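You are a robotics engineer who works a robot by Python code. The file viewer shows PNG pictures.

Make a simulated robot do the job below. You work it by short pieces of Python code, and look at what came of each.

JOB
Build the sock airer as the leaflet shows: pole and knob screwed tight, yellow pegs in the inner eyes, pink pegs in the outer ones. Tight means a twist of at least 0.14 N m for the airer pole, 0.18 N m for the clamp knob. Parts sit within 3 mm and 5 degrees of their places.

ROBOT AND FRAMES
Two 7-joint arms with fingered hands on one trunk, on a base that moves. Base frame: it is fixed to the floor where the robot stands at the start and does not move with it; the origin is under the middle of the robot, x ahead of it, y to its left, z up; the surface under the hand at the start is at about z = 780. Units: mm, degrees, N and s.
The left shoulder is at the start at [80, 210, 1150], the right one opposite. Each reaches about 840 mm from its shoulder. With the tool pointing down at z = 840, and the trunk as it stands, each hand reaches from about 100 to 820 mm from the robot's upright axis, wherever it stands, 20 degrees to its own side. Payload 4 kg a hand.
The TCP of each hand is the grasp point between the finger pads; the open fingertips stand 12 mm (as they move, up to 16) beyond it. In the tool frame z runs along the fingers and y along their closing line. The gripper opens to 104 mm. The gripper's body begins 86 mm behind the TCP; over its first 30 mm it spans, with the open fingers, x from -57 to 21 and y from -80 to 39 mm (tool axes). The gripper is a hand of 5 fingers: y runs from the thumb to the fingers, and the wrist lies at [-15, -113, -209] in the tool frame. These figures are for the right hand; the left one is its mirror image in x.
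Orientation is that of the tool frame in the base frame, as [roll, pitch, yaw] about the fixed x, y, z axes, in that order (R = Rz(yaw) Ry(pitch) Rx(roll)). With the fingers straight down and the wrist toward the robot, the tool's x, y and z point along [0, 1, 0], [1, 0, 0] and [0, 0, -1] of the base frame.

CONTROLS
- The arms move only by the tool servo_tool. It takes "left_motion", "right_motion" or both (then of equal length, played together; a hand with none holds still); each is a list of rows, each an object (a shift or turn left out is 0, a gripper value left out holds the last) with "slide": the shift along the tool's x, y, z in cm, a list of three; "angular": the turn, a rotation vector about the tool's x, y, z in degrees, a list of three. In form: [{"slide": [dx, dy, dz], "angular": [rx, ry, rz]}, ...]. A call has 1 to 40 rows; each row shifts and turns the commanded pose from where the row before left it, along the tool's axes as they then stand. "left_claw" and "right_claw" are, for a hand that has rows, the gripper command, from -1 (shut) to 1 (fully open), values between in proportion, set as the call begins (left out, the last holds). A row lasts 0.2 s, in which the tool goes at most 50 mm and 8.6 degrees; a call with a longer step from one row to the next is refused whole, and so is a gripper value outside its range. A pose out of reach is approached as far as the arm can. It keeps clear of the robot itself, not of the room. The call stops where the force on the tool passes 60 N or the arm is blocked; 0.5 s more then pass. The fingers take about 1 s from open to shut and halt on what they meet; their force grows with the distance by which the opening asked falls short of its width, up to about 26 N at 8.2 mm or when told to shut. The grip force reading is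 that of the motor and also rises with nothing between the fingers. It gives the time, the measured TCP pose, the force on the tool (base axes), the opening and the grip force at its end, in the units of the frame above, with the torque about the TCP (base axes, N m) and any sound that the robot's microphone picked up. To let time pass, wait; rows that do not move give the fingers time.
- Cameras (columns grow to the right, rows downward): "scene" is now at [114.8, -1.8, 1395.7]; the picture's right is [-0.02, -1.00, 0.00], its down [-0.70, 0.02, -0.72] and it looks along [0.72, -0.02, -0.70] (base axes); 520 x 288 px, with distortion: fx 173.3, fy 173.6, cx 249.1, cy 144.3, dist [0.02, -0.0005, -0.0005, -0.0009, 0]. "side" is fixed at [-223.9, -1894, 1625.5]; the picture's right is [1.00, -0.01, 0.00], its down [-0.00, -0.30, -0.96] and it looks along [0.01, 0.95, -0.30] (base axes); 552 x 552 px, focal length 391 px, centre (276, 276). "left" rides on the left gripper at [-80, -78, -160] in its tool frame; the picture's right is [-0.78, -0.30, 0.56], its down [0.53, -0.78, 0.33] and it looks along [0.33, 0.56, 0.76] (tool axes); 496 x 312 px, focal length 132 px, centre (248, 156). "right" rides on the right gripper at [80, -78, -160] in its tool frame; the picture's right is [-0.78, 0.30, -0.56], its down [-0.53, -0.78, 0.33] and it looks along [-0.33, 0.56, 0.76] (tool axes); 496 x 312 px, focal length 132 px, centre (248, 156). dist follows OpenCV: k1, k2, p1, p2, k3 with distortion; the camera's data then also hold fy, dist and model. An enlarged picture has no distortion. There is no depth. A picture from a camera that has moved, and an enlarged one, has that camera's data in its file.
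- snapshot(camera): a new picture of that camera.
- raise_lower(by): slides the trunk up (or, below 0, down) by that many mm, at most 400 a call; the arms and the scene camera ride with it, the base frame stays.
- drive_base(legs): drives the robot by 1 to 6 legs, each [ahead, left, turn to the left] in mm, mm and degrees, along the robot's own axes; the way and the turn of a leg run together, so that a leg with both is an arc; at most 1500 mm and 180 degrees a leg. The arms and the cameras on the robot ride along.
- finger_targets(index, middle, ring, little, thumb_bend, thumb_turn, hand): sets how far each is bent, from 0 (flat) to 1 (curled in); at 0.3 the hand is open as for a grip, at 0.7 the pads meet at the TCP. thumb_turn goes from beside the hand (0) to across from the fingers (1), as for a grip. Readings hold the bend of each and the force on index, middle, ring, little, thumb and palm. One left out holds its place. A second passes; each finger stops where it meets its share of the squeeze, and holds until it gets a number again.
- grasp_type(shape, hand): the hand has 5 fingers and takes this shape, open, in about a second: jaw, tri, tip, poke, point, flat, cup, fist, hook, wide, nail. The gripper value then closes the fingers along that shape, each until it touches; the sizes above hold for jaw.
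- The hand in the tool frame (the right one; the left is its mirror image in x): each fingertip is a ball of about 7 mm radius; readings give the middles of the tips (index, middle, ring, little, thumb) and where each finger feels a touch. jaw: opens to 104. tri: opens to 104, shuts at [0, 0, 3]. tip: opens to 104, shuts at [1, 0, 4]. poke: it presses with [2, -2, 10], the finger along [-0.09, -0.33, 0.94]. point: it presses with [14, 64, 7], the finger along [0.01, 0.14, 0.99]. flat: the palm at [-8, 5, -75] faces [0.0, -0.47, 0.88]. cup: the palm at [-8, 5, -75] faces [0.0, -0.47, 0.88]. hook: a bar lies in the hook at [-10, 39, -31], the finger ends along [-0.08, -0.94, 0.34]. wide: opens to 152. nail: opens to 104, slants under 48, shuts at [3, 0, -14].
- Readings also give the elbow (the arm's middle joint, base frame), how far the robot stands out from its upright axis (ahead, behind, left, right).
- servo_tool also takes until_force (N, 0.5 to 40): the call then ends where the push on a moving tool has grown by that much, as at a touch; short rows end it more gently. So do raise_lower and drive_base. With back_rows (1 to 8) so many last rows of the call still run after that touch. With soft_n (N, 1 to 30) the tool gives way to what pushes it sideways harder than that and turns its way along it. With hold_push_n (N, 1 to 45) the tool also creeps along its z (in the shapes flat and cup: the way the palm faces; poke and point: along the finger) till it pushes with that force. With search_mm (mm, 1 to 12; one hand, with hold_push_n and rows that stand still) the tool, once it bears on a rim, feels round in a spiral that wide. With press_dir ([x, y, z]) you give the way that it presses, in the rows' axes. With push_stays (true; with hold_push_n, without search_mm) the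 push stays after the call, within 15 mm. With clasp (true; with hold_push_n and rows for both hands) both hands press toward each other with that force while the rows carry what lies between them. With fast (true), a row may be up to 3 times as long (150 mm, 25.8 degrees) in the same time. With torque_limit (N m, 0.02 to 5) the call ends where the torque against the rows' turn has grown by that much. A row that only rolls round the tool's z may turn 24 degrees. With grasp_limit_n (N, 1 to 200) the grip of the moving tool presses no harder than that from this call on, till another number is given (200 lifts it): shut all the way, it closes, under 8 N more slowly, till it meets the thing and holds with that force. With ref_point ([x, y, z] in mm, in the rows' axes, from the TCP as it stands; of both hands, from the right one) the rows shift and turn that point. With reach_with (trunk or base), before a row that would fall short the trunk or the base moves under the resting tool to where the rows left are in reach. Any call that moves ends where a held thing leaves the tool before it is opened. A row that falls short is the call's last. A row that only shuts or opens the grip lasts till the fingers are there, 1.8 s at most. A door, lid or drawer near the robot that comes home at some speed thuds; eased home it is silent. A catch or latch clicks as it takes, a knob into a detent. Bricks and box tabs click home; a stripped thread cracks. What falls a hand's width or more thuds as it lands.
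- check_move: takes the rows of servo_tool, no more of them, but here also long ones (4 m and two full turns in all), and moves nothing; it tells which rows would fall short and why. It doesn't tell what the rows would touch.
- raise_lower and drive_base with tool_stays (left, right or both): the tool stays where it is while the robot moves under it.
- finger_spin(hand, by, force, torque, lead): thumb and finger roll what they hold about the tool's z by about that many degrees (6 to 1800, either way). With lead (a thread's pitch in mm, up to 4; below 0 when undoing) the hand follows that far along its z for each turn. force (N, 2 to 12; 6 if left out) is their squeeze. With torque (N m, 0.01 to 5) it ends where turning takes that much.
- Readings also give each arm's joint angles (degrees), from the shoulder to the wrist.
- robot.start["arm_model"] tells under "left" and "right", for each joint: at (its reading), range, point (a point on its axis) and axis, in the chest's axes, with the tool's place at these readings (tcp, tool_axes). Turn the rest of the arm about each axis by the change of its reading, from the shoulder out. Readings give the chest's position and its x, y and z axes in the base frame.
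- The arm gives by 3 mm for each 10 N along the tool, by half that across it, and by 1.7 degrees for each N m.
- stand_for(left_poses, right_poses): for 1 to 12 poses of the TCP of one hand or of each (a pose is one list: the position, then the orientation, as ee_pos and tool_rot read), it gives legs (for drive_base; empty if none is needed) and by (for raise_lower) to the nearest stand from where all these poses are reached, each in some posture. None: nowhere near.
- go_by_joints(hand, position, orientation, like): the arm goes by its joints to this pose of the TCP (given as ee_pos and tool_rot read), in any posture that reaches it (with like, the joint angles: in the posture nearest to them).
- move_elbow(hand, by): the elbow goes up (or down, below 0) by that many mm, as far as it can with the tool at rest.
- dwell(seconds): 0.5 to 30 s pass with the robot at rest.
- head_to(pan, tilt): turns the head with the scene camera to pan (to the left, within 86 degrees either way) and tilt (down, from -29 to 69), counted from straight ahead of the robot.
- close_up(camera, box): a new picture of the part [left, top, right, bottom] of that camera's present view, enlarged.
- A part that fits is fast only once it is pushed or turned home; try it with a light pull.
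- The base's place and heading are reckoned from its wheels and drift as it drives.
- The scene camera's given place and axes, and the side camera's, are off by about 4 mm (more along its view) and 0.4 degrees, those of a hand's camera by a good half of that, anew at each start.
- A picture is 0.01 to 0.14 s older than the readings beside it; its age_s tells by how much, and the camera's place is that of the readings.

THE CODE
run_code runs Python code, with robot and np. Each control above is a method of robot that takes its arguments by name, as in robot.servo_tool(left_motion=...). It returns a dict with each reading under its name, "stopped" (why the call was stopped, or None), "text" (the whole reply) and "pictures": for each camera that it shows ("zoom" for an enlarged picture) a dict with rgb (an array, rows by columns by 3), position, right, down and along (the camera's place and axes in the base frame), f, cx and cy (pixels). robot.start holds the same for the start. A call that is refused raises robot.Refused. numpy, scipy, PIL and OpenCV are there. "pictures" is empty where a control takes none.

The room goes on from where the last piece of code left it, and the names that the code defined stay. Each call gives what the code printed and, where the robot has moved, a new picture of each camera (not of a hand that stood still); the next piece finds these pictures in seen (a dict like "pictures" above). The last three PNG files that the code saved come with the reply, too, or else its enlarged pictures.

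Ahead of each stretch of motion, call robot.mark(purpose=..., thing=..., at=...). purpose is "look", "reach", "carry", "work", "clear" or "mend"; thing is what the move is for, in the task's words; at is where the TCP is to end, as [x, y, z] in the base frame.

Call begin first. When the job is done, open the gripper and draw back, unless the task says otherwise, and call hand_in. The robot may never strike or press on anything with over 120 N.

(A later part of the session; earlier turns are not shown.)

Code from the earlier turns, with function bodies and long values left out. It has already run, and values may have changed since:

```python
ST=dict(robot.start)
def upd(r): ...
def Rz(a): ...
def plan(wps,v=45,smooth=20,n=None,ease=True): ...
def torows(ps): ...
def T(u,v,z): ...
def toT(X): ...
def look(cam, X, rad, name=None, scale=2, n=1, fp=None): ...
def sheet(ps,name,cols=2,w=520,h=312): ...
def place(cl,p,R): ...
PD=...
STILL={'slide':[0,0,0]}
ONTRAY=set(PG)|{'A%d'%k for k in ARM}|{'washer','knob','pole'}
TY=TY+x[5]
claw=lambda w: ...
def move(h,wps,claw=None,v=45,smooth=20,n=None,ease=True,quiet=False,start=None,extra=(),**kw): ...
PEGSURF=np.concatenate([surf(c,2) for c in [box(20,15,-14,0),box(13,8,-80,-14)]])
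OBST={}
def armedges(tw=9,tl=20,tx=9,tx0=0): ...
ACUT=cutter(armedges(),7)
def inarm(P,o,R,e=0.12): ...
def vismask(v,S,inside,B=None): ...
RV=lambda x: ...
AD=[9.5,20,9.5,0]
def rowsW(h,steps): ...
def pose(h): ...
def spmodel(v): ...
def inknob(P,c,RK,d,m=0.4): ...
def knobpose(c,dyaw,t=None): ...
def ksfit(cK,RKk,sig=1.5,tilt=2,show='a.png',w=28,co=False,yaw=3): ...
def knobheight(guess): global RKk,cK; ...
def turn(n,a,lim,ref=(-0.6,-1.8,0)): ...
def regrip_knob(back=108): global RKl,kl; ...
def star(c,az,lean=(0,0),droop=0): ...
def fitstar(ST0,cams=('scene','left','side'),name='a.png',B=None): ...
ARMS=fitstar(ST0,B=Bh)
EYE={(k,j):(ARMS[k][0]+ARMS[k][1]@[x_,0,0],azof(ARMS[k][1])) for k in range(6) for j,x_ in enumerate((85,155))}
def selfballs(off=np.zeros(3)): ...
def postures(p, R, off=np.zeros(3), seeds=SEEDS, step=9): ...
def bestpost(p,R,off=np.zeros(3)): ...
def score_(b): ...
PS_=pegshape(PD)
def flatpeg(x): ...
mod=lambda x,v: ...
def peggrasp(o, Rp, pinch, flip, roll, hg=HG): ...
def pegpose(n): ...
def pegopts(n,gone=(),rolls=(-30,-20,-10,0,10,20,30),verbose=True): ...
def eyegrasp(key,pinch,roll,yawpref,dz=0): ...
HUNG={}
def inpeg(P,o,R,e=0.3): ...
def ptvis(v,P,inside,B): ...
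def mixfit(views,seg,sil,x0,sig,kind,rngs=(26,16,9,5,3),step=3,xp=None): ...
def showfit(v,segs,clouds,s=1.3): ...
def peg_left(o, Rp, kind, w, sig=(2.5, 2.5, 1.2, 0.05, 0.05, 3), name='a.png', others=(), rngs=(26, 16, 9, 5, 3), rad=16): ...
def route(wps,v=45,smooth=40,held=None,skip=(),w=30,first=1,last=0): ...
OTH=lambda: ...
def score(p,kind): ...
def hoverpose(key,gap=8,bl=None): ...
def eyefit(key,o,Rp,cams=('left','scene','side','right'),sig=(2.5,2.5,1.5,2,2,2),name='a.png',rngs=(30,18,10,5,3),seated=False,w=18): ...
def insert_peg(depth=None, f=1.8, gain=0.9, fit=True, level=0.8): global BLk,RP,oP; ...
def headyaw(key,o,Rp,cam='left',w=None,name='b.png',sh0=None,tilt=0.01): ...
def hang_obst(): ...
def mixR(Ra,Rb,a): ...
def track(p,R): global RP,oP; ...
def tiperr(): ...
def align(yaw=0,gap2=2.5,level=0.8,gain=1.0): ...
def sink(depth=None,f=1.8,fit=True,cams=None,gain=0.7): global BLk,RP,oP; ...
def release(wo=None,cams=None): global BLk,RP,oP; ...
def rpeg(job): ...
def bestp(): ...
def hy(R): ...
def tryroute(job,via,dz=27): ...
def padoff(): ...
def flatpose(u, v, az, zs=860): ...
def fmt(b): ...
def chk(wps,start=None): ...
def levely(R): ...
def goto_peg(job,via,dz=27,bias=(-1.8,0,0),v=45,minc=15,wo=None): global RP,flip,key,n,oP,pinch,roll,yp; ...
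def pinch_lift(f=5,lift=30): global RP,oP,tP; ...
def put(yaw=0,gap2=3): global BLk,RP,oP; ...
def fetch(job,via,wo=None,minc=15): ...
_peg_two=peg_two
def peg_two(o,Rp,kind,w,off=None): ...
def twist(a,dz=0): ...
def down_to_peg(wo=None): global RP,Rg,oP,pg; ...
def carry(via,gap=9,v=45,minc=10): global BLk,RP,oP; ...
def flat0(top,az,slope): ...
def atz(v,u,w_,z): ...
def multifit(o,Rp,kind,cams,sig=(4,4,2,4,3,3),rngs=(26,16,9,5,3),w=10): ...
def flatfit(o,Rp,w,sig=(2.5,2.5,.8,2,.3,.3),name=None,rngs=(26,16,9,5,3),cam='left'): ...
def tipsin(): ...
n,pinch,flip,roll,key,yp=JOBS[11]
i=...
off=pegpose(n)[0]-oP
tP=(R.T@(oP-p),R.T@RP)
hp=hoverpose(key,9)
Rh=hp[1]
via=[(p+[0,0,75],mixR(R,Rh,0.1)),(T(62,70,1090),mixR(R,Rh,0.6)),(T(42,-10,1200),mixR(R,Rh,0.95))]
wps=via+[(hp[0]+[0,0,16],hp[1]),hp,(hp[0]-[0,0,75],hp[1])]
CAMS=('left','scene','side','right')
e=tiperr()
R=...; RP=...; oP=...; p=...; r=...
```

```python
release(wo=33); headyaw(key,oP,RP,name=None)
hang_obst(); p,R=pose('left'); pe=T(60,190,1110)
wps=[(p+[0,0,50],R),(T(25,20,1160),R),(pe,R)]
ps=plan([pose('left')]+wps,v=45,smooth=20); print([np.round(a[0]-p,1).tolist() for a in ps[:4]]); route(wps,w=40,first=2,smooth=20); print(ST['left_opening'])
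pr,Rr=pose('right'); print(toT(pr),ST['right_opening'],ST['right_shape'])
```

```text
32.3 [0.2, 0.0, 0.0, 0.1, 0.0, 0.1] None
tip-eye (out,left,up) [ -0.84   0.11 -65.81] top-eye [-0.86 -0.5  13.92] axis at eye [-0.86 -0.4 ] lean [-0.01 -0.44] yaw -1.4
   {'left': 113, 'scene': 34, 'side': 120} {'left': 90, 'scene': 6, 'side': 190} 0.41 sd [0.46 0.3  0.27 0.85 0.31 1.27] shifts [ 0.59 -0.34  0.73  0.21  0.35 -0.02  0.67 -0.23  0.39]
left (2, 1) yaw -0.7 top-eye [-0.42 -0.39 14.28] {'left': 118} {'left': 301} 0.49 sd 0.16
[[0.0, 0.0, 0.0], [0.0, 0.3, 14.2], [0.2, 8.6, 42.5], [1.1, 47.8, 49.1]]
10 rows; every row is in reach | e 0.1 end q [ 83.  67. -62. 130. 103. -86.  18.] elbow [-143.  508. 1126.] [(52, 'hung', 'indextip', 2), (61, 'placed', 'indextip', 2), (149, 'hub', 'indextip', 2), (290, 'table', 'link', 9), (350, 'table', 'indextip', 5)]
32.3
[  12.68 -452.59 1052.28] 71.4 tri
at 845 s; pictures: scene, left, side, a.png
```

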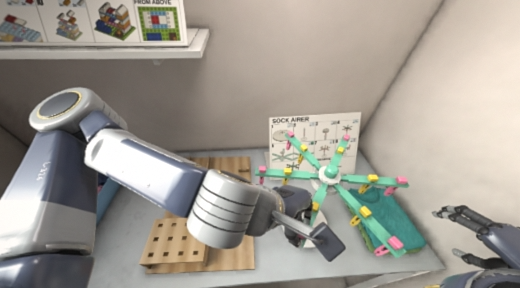

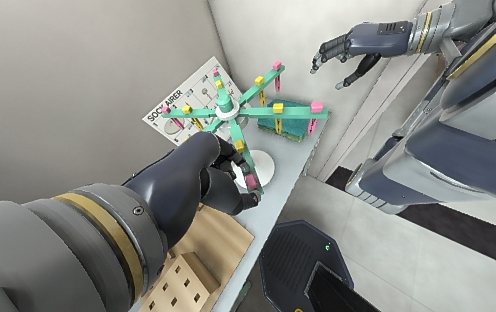

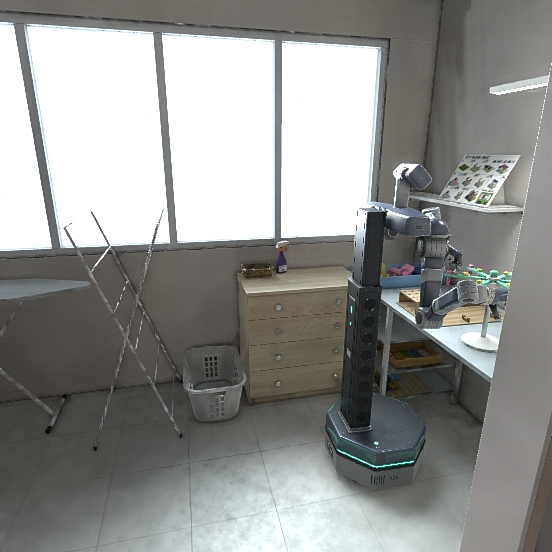

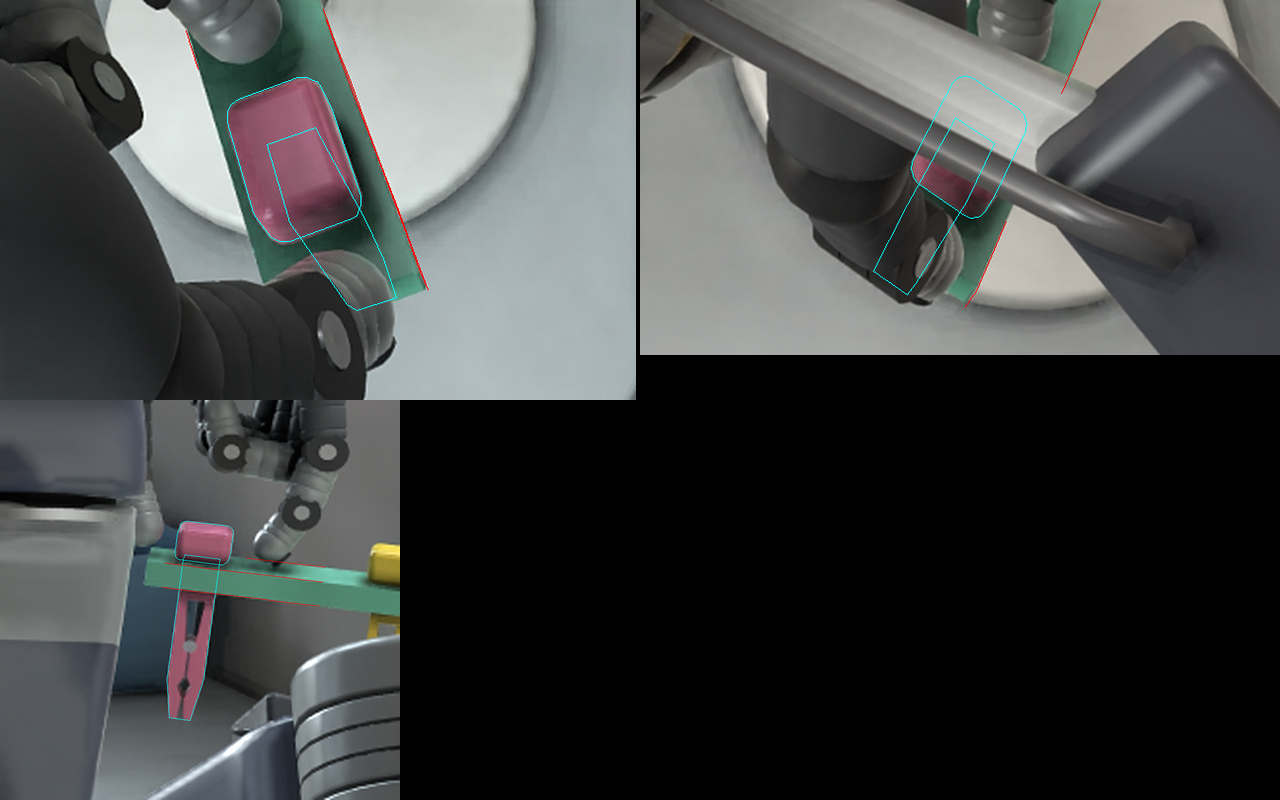

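```python
robot.mark(purpose='clear',thing='sock airer',at=pe.tolist())
r=move('left',wps,v=45,smooth=20,claw=claw(52)); print(r.get('heard'))
ims=[]
for k_ in sorted(HUNG):
    e_,az=EYE[k_]; y_,im=headyaw(k_,e_+[0,0,13.8],Rz(TY+az),cam='scene',name=None); ims.append(im)
sheet(ims,'b.png',4,330,200)
c=T(147,-203,1090)
sheet([look('scene',[c,T(147,-203,780)],215,n=2),look('side',[c,T(147,-203,790)],200,n=2),look('scene',c+[0,0,15],45,n=2),look('right',c+[0,0,5],55,n=2)],'a.png',2,640,460)
```

```text
10 rows; err [-1.67  0.   -1.51] [-0.04 -0.08  0.04]
left t 847.1 pos [603.2, 115.4, 1107.8] rot [-179.1, 22.3, 64.3] F [0.1, -0.8, -0.4] T [-0.02, 0.0, 0.04] open 50.7 grip 0.0 ff [0.1, 0.0, 0.0, 0.0, 0.0, 0.0] q [83.7, 66.4, -62.4, 131.0, 102.8, -86.4, 17.1] elbow [349.4, 391.5, 1121.4] stopped None
  > left joints allow a turn about the tool's z of: [170.0, -60.0]
None
scene (0, 0) yaw -0.3 top-eye [-0.15  0.25 13.76] {'scene': 164} {'scene': 162} 0.24 sd 0.48
scene (0, 1) yaw -0.3 top-eye [ 0.26  0.13 13.84] {'scene': 113} {'scene': 164} 0.28 sd 0.56
scene (1, 0) yaw -0.3 top-eye [-0.1  -0.65 13.87] {'scene': 290} {'scene': 205} 0.37 sd 0.43
scene (1, 1) yaw 0.6 top-eye [ 0.01 -0.39 13.87] {'scene': 206} {'scene': 201} 0.37 sd 0.43
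scene (2, 0) yaw -2.5 top-eye [-0.34 -0.2  13.95] {'scene': 183} {'scene': 245} 0.45 sd 0.28
scene (2, 1) yaw 0.4 top-eye [-0.3  -0.39 14.05] {'scene': 187} {'scene': 277} 0.62 sd 0.28
scene (3, 0) yaw 0.1 top-eye [-0.26 -0.37 13.87] {'scene': 154} {'scene': 274} 0.51 sd 0.31
scene (3, 1) yaw 0.5 top-eye [-0.59 -0.77 14.06] {'scene': 125} {'scene': 336} 0.5 sd 0.26
scene (4, 0) yaw 1.1 top-eye [-0.35 -0.16 13.84] {'scene': 272} {'scene': 233} 0.3 sd 0.38
scene (4, 1) yaw -1.6 top-eye [ 0.49 -0.15 13.89] {'scene': 207} {'scene': 246} 0.3 sd 0.35
scene (5, 0) yaw 1.2 top-eye [-0.13  0.33 13.82] {'scene': 160} {'scene': 180} 0.42 sd 0.35
scene (5, 1) yaw 0.8 top-eye [ 0.41 -0.37 13.88] {'scene': 116} {'scene': 167} 0.45 sd 0.39
at 847 s; pictures: scene, left, side, b.png, a.png
```

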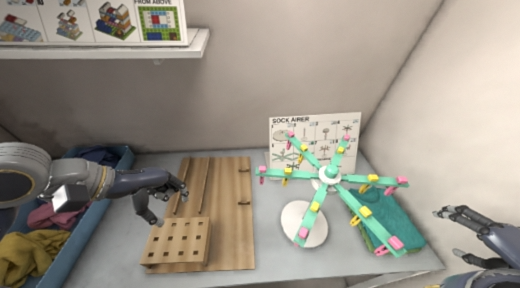

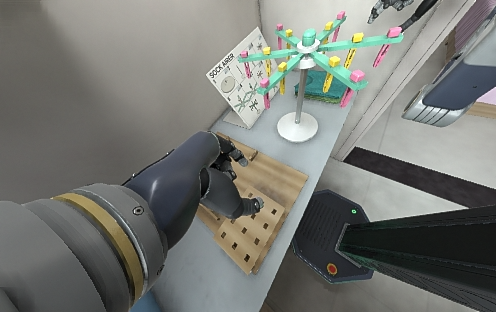

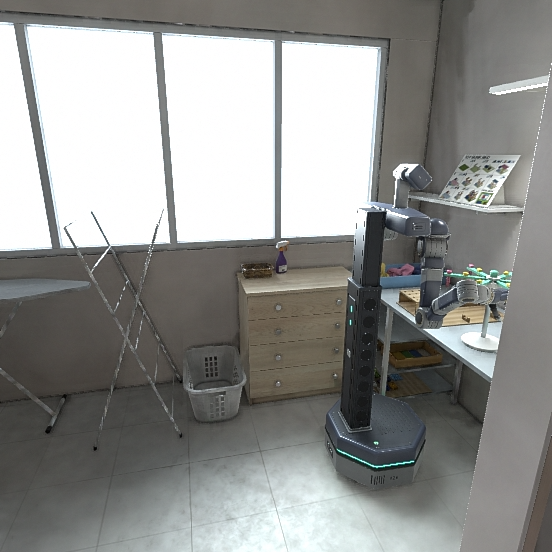

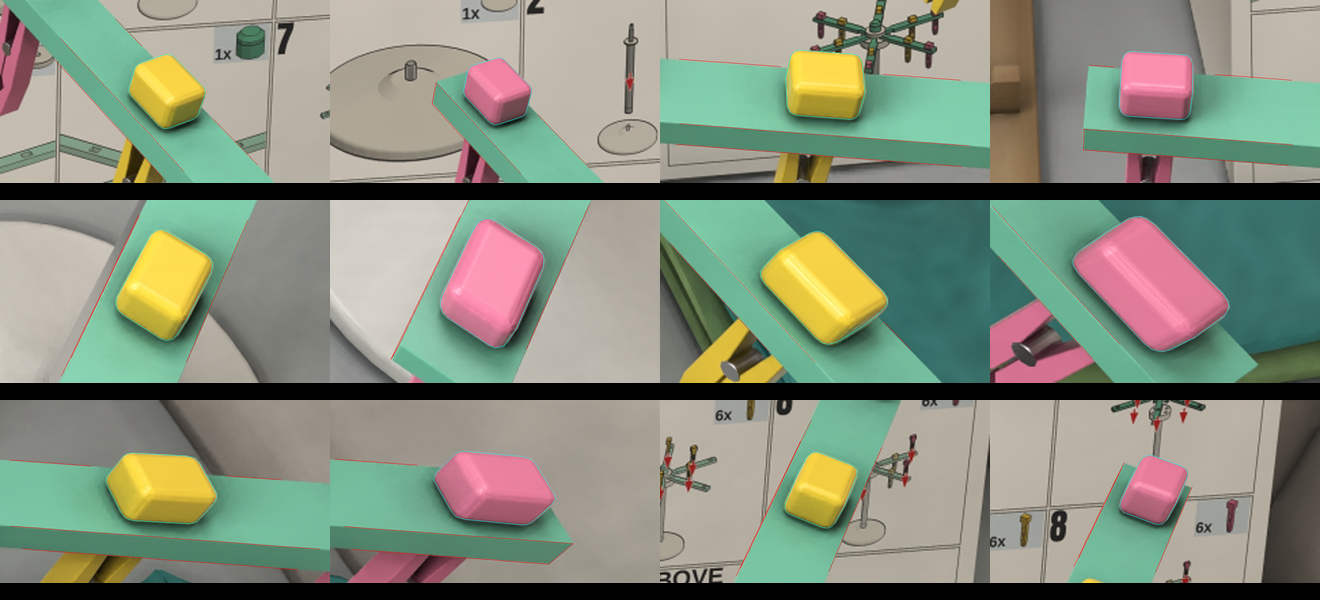

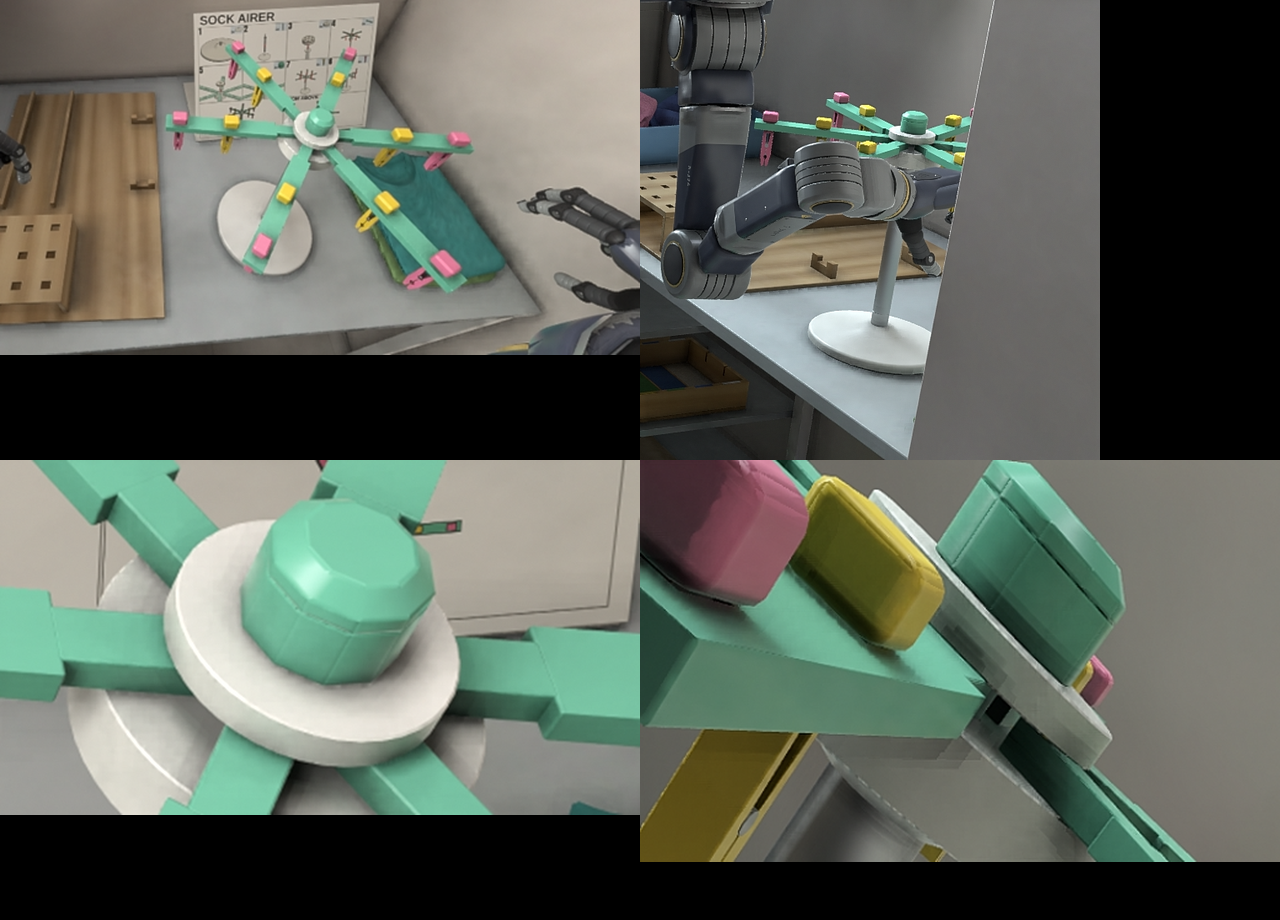

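```python
c=np.mean([EYE[(k,0)][0] for k in range(6)],0); vs=[]
for k in range(6):
    ao_,aR_=ARMS[k]; e_=EYE[(k,1)][0]; v=look('scene',e_,30,n=3)
    A0=ACUT(armedges(*AD)); A0=A0[(A0[:,:,0].mean(1)>115)&(A0[:,:,2].min(1)>-10.1)&((np.abs(A0[:,:,1]).min(1)>10)|(A0[:,:,0].min(1)>170))]@aR_.T+ao_
    o_,R_=HUNG[(k,1)]; v['A']=A0[vismask(v,A0,lambda P:inarm(P,ao_,aR_)|inpeg(P,o_,R_,0),np.array([[0,0,0,1.]]))]; v['vis']=lambda P,x:np.zeros(len(P),bool); vs.append(v)
seg=lambda x,v:(v['A']-c)@RV(x[3:]).T+c+x[:3]
x,info=mixfit(vs,seg,lambda x,v:place(PS_[:1],c+[0,0,5000],np.eye(3))[:0] or place(PS_[:1],*HUNG[(0,1)]),np.zeros(6),[2,2,2,1,1,2],'P',rngs=(5,5,4,3))
print('shift',x[:3],'turn',x[3:],info['med'])
sheet([showfit(v,seg(x,v),[]) for v in vs],'a.png',3,420,240)
```

```text
shift [0.86 0.16 0.25] turn [0.18 0.12 0.04] 0.64
at 847 s; pictures: a.png
```

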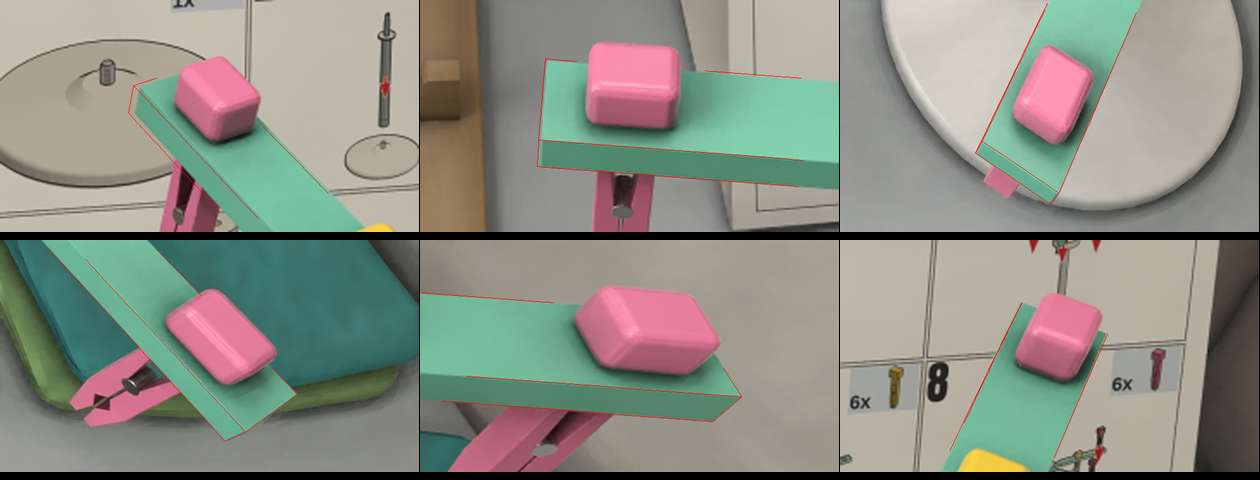

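Request:
hand_in()

```text
Handed in.
```

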